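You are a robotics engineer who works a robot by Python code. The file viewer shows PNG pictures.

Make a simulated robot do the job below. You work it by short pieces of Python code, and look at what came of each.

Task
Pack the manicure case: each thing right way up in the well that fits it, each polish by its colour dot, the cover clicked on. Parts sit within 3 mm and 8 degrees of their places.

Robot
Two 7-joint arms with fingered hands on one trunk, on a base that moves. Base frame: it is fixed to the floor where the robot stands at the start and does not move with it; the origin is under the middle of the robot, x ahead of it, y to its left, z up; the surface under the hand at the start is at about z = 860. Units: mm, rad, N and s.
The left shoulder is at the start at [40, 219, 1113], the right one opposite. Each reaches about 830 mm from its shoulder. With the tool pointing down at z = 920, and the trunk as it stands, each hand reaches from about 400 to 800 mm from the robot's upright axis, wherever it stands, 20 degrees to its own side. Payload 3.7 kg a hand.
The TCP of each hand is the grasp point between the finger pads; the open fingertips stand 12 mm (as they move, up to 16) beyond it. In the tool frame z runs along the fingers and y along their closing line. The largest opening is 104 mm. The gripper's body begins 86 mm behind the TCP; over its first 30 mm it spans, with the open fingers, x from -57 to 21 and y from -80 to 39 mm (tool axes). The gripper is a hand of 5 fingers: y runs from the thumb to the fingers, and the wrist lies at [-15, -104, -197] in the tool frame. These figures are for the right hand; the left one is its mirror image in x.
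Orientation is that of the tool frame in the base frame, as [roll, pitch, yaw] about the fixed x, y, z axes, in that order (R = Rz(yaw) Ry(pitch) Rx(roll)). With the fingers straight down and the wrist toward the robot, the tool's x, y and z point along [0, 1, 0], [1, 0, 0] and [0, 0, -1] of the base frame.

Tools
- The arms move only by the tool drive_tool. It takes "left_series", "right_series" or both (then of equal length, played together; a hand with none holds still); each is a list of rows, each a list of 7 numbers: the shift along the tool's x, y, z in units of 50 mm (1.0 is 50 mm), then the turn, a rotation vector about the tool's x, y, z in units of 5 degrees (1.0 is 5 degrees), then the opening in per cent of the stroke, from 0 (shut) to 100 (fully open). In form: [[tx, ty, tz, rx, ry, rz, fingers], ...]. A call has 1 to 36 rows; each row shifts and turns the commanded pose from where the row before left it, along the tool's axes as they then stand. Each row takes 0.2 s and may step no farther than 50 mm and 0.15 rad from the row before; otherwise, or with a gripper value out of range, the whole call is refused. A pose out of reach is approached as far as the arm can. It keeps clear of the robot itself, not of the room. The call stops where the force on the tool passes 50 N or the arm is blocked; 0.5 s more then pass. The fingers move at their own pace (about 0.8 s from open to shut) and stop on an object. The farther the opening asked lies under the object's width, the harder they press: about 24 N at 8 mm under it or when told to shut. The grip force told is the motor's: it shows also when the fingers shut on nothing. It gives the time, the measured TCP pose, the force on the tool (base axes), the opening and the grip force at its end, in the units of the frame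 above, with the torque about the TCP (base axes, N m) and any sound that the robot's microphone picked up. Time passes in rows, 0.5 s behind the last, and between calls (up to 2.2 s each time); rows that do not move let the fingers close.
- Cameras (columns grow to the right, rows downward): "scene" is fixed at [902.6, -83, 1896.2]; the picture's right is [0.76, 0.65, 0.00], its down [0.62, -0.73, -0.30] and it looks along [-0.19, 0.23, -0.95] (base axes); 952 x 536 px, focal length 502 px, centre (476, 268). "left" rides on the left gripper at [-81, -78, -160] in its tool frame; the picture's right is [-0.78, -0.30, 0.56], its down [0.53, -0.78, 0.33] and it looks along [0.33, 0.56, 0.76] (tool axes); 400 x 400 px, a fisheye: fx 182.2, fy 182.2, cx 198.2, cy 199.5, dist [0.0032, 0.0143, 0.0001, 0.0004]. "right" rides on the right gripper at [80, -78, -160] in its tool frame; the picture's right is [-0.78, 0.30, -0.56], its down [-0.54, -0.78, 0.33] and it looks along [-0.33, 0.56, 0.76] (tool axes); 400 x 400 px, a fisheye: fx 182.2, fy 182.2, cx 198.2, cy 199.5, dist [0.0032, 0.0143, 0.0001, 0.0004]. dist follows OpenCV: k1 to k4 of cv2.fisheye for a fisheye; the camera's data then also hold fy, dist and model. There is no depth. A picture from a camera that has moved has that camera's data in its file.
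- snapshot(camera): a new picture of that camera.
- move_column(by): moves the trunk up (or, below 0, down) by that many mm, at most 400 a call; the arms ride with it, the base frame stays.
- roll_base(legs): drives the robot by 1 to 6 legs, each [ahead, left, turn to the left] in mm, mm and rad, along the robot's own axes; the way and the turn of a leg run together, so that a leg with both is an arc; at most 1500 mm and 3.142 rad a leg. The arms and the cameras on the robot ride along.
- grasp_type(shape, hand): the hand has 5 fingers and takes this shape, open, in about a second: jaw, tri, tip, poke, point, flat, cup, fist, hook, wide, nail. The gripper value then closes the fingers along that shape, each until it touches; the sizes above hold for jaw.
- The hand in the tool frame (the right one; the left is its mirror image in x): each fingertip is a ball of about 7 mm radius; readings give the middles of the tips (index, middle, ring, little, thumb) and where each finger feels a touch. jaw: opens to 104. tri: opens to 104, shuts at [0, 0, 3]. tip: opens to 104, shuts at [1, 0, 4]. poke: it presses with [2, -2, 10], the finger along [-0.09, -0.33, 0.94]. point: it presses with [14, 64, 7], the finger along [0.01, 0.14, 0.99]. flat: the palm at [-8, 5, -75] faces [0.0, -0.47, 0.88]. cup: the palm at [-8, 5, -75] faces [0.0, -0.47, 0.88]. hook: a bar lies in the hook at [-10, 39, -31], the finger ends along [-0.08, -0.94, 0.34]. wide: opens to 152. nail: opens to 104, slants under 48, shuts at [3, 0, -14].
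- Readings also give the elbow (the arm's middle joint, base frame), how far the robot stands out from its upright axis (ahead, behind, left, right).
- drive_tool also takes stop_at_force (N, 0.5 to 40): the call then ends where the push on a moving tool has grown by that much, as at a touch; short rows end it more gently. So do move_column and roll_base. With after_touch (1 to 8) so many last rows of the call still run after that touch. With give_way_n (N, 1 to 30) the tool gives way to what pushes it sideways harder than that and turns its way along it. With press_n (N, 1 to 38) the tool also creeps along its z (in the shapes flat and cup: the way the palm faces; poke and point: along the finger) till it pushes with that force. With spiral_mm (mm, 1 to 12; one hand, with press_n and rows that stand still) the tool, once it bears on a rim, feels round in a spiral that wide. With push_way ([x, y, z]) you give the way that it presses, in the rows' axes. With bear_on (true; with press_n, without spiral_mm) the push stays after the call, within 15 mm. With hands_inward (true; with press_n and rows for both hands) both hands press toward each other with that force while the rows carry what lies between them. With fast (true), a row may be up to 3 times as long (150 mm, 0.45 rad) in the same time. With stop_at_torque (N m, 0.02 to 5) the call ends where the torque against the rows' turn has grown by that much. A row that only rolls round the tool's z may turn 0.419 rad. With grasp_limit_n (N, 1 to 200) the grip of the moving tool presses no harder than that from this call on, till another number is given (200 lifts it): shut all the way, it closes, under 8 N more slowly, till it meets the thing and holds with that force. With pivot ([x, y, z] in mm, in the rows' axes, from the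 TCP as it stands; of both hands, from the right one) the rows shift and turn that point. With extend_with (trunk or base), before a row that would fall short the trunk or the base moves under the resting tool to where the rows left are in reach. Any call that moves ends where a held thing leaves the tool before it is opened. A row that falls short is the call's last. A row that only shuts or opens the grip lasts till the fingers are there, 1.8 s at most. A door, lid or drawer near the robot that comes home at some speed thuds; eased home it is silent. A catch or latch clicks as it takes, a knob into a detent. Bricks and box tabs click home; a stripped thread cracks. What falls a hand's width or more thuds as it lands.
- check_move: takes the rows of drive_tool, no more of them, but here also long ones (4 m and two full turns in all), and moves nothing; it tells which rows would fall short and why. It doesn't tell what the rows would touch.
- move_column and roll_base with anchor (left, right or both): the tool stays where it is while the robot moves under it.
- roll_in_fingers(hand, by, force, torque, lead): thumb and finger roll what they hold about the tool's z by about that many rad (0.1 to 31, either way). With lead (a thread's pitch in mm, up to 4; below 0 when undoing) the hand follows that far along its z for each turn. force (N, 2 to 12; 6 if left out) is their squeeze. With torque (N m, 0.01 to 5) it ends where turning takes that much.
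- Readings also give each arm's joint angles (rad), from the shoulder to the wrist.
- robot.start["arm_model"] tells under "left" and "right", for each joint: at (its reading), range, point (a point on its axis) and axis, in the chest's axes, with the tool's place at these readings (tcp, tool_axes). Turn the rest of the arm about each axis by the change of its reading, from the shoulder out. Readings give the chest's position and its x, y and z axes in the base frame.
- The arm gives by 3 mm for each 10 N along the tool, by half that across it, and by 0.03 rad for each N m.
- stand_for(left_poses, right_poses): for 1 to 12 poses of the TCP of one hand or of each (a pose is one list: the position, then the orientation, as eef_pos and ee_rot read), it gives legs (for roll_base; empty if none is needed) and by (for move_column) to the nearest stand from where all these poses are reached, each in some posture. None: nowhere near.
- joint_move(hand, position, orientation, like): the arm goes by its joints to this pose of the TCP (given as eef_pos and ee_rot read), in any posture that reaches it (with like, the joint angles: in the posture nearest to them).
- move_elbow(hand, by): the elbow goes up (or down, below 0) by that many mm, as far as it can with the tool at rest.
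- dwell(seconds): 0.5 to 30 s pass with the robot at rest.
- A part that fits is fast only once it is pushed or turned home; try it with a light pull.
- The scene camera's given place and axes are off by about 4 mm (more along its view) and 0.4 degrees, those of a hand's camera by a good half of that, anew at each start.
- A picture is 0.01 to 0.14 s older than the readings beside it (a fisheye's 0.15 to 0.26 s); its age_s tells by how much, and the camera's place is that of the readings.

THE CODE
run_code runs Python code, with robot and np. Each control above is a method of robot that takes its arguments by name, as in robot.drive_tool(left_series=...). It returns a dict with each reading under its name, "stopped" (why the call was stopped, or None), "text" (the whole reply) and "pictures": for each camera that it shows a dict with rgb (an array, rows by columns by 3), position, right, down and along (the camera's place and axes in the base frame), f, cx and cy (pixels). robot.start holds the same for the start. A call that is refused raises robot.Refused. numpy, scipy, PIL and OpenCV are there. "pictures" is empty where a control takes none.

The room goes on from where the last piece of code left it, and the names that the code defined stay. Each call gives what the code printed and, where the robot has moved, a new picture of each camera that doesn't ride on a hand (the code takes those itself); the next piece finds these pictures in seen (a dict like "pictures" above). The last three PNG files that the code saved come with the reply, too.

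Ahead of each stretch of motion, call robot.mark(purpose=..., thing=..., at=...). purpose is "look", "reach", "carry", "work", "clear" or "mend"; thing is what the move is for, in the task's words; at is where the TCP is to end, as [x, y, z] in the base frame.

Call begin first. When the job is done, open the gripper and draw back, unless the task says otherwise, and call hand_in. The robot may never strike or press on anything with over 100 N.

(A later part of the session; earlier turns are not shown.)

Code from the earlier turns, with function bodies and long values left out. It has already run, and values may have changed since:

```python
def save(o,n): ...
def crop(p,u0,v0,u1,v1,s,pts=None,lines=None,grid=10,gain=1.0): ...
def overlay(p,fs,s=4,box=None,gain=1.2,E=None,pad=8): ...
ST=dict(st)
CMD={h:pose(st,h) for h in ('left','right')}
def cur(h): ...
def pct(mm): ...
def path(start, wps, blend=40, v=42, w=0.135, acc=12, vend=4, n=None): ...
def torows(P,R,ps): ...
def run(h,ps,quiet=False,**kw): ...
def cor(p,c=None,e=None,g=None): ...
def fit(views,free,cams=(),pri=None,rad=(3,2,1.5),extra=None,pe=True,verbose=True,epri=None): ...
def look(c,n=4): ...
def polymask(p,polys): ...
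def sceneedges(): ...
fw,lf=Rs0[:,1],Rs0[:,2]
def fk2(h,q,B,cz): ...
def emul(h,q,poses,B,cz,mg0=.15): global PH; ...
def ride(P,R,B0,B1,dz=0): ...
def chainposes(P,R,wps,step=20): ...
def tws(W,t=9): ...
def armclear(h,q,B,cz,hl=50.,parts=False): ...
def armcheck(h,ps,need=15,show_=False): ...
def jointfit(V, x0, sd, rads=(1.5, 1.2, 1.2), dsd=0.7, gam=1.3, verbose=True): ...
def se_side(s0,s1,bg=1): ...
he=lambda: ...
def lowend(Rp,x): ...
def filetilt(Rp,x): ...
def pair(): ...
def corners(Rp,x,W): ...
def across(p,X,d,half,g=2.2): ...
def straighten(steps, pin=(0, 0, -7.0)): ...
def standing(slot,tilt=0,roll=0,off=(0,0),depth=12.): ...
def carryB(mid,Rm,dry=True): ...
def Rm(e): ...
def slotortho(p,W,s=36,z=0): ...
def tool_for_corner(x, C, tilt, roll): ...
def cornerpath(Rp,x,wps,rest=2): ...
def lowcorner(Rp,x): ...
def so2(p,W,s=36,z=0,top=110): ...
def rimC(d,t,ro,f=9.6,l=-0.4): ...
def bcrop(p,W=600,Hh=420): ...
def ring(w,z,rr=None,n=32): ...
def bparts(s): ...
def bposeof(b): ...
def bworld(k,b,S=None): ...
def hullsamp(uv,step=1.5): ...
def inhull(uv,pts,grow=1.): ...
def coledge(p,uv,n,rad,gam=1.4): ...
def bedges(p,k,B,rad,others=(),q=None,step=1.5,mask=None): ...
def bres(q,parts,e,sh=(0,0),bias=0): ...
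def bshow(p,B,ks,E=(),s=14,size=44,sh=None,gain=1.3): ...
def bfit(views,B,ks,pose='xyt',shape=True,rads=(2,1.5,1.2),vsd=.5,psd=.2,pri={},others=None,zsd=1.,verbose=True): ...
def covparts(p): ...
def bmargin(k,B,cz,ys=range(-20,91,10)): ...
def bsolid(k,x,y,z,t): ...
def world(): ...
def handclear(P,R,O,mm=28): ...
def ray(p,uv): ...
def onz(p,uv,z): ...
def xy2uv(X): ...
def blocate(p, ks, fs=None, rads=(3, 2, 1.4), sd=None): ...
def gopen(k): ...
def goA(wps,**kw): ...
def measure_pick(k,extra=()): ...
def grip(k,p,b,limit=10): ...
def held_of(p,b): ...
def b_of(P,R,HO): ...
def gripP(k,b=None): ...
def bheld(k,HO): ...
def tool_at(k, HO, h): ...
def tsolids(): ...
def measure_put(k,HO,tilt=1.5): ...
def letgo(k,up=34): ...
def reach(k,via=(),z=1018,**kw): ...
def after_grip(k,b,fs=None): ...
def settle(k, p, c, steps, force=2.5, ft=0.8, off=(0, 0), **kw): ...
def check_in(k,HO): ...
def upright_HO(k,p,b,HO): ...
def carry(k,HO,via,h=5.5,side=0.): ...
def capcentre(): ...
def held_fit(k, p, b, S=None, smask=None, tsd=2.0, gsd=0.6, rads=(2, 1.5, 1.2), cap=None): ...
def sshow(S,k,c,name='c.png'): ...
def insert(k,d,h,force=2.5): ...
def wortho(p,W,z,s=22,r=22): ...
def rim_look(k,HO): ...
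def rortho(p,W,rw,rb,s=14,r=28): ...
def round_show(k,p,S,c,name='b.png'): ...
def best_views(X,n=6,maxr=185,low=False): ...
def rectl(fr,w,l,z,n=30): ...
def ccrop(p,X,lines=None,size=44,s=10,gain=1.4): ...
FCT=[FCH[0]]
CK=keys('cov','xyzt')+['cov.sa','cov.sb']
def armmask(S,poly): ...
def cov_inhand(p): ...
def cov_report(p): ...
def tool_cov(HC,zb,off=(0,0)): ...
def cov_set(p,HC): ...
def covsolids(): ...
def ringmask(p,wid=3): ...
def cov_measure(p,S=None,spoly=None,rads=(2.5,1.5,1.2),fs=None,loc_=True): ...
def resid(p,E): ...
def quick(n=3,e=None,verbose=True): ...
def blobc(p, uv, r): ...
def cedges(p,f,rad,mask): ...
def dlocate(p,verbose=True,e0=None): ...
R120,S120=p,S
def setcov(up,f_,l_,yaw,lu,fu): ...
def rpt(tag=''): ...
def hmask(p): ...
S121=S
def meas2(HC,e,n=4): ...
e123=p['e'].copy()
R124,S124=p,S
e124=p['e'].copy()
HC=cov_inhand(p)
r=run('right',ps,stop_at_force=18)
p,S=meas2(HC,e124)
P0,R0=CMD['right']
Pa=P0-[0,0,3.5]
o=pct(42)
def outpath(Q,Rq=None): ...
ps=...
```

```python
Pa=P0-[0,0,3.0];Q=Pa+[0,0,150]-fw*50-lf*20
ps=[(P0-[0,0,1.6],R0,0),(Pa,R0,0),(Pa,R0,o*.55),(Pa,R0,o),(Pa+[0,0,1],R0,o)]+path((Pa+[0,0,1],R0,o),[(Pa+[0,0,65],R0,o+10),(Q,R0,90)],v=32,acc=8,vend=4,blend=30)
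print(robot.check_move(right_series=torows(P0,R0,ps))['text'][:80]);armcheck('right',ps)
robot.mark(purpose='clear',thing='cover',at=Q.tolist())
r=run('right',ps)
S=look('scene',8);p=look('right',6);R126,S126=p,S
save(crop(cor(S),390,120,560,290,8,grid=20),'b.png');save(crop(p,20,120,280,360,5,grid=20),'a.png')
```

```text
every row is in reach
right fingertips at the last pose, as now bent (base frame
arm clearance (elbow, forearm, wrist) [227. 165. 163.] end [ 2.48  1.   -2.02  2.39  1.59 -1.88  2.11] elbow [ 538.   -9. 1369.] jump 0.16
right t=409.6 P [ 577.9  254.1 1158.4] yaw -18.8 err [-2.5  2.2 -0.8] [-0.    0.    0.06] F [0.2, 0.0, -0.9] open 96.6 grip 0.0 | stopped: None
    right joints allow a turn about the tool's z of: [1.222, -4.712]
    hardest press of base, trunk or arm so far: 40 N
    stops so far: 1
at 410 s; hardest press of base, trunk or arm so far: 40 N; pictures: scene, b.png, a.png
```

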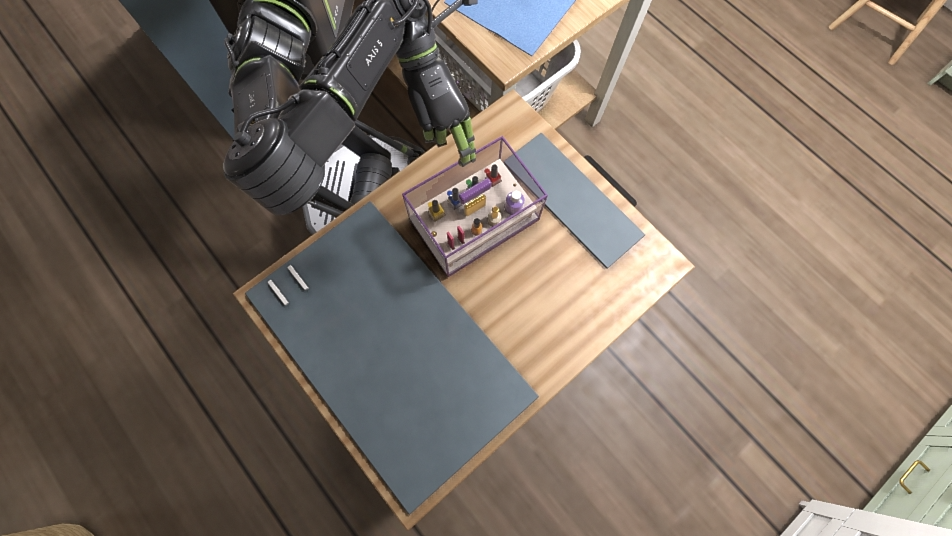

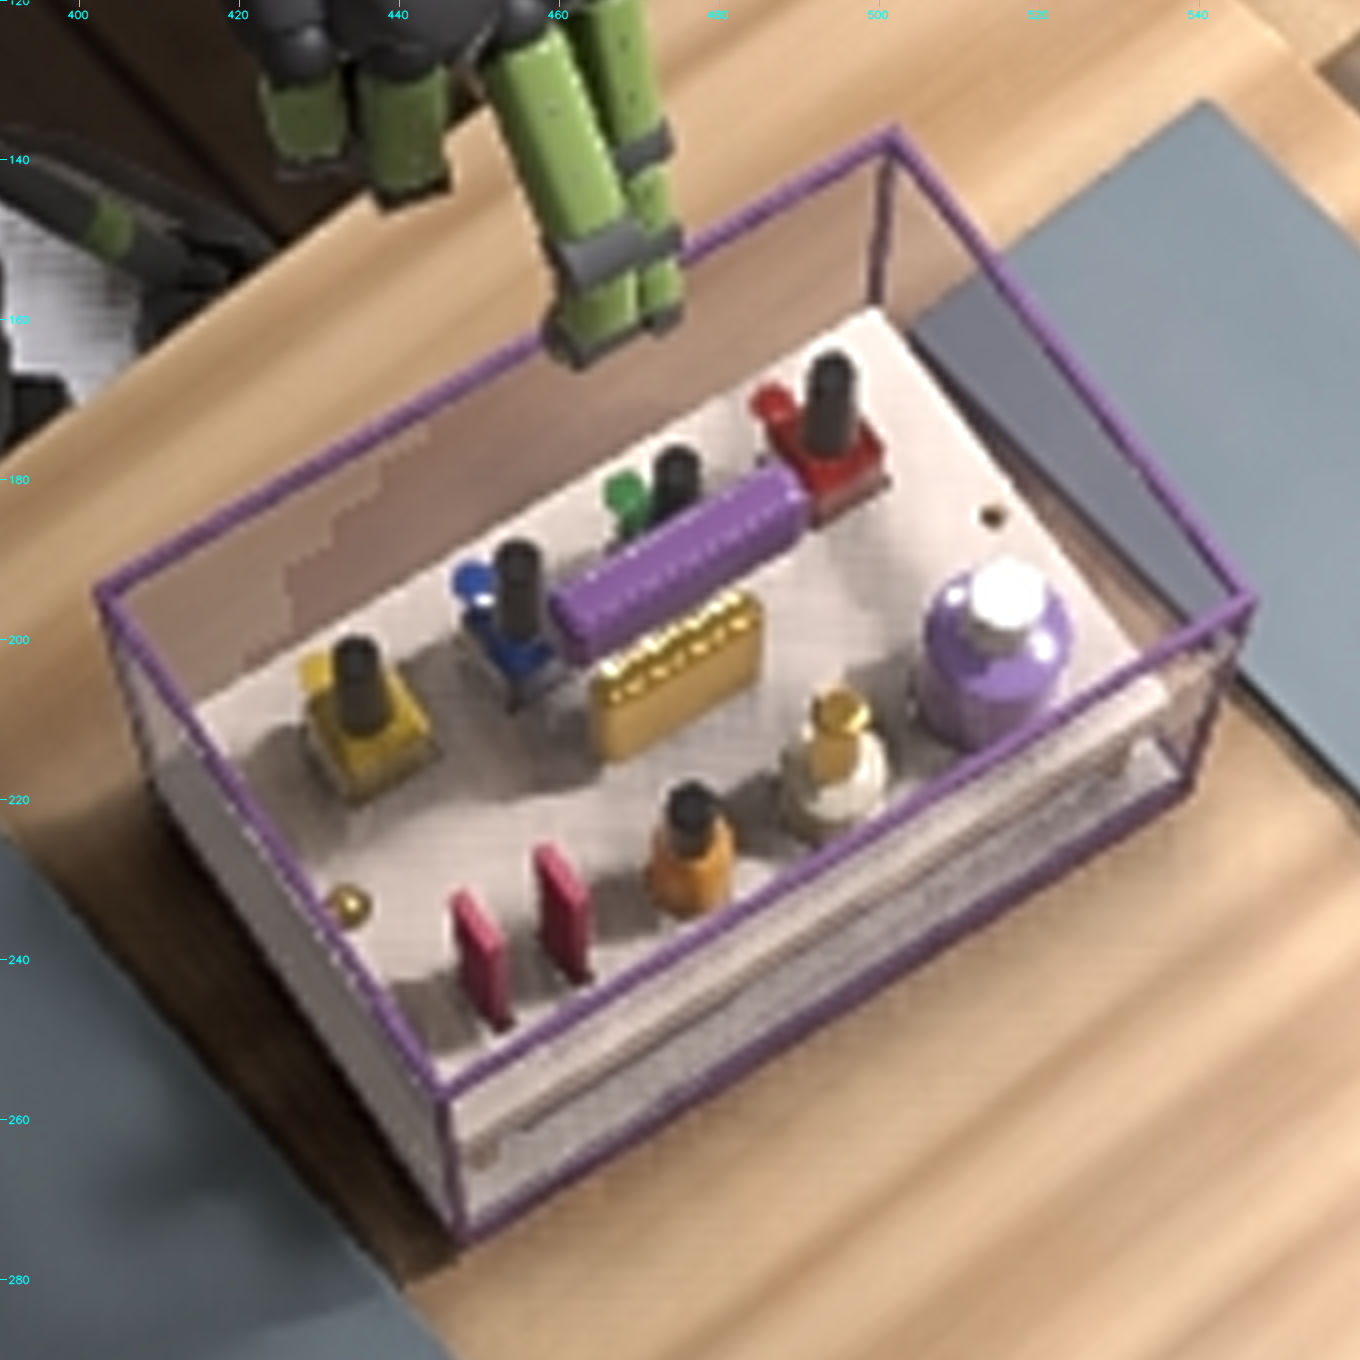

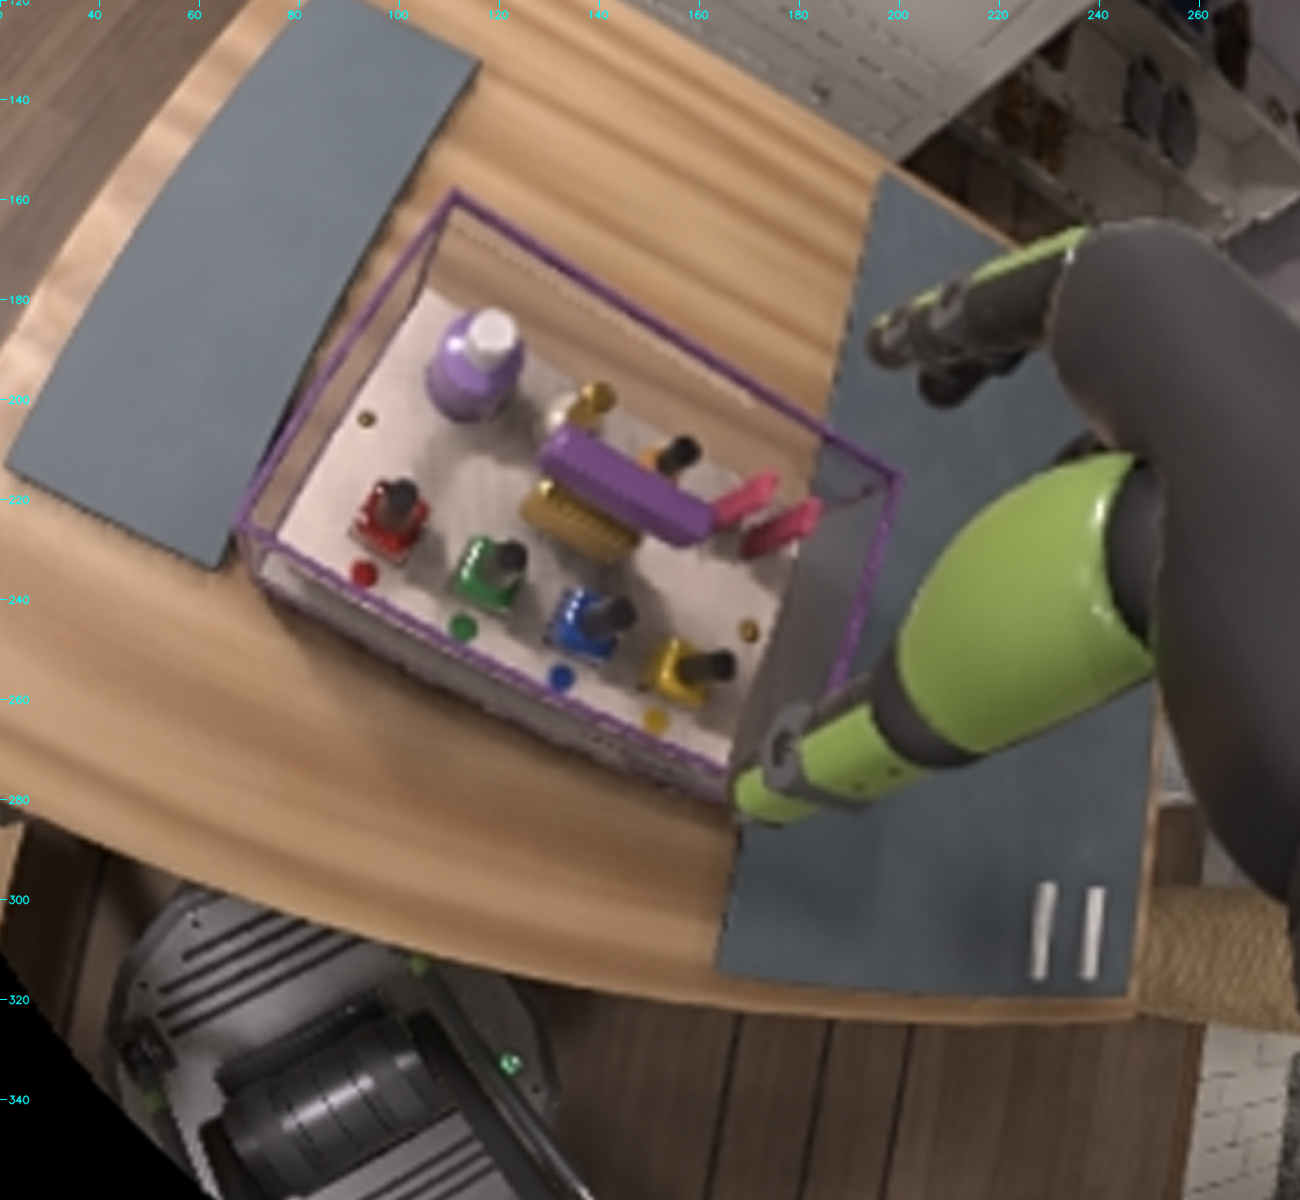

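```python
S['mask']=polymask(S,[[(440,110),(478,110),(478,170),(455,170)]])
fit([(S,FCT)],CK,pe=False,rad=(2,1.3),verbose=False);rpt('scene top, released')
box_=(420,160,540,260)
a=crop(cor(S120),*box_,6,grid=0);b=crop(cor(S),*box_,6,grid=0);save(np.hstack([a,b]),'b.png')
def blob(Sx,box,fn):
    im=Sx['rgb'][box[1]:box[3],box[0]:box[2]].astype(float);w=np.clip(fn(im),0,None);yy,xx=np.mgrid[box[1]:box[3],box[0]:box[2]];return np.round([(w*xx).sum()/w.sum(),(w*yy).sum()/w.sum()],2)
pink=lambda im:im[...,0]-im[...,1]-45
for nm,bx in(('file 1 top',(445,229,455,239)),('file 2 top',(455,223,466,233))):
    print(nm,[blob(Sx,bx,pink) for Sx in(S120,S121,S124,S)])
print(ST['left_opening'],ST['right_opening'],ST['left_eef_pos'],ST['right_eef_pos'])
```

```text
scene top, released bottom [-13.83   0.34   0.86] top [111.17  -0.33   0.19] yaw -0.32 left-up 0.31 far-up 0.31
file 1 top [array([449.53, 235.39]), array([449.69, 235.6 ]), array([449.54, 235.45]), array([449.62, 235.53])]
file 2 top [array([460.03, 229.44]), array([460.07, 229.53]), array([460.24, 229.74]), array([460.1 , 229.51])]
33.8 96.6 [325.4, 727.8, 1181.5] [577.9, 254.1, 1158.4]
at 410 s; hardest press of base, trunk or arm so far: 40 N; pictures: b.png
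```

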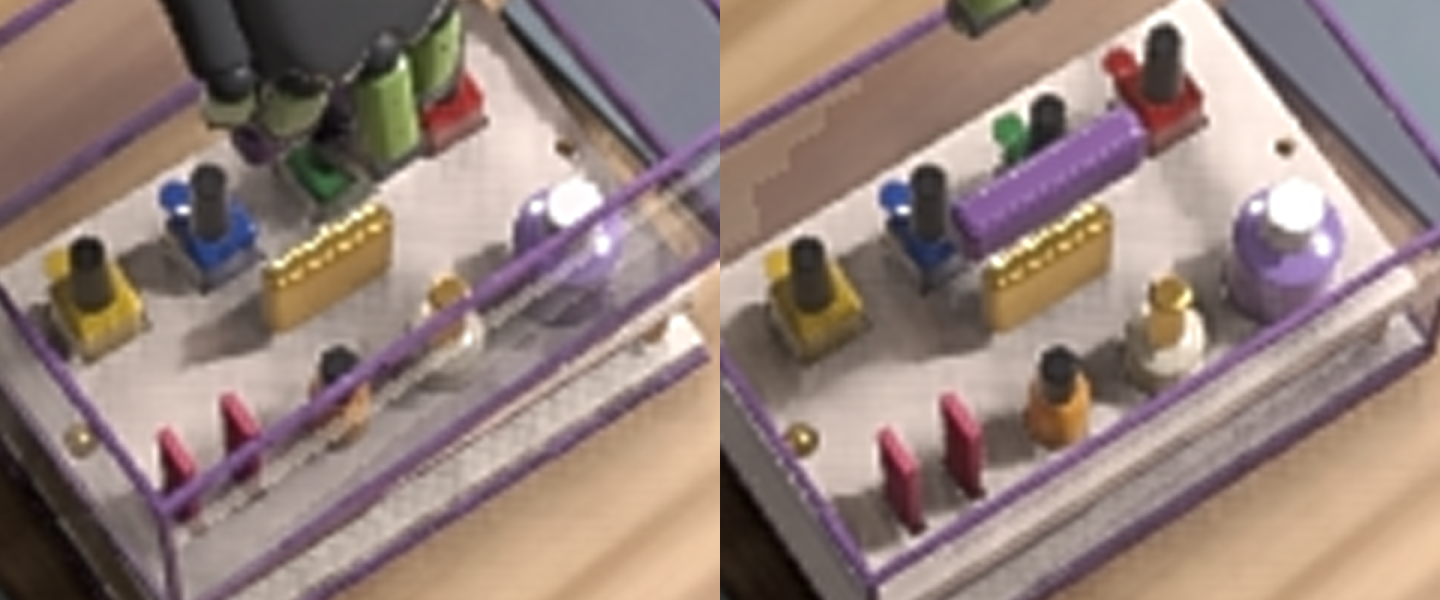

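Request:
hand_in()

```text
Handed in.
```

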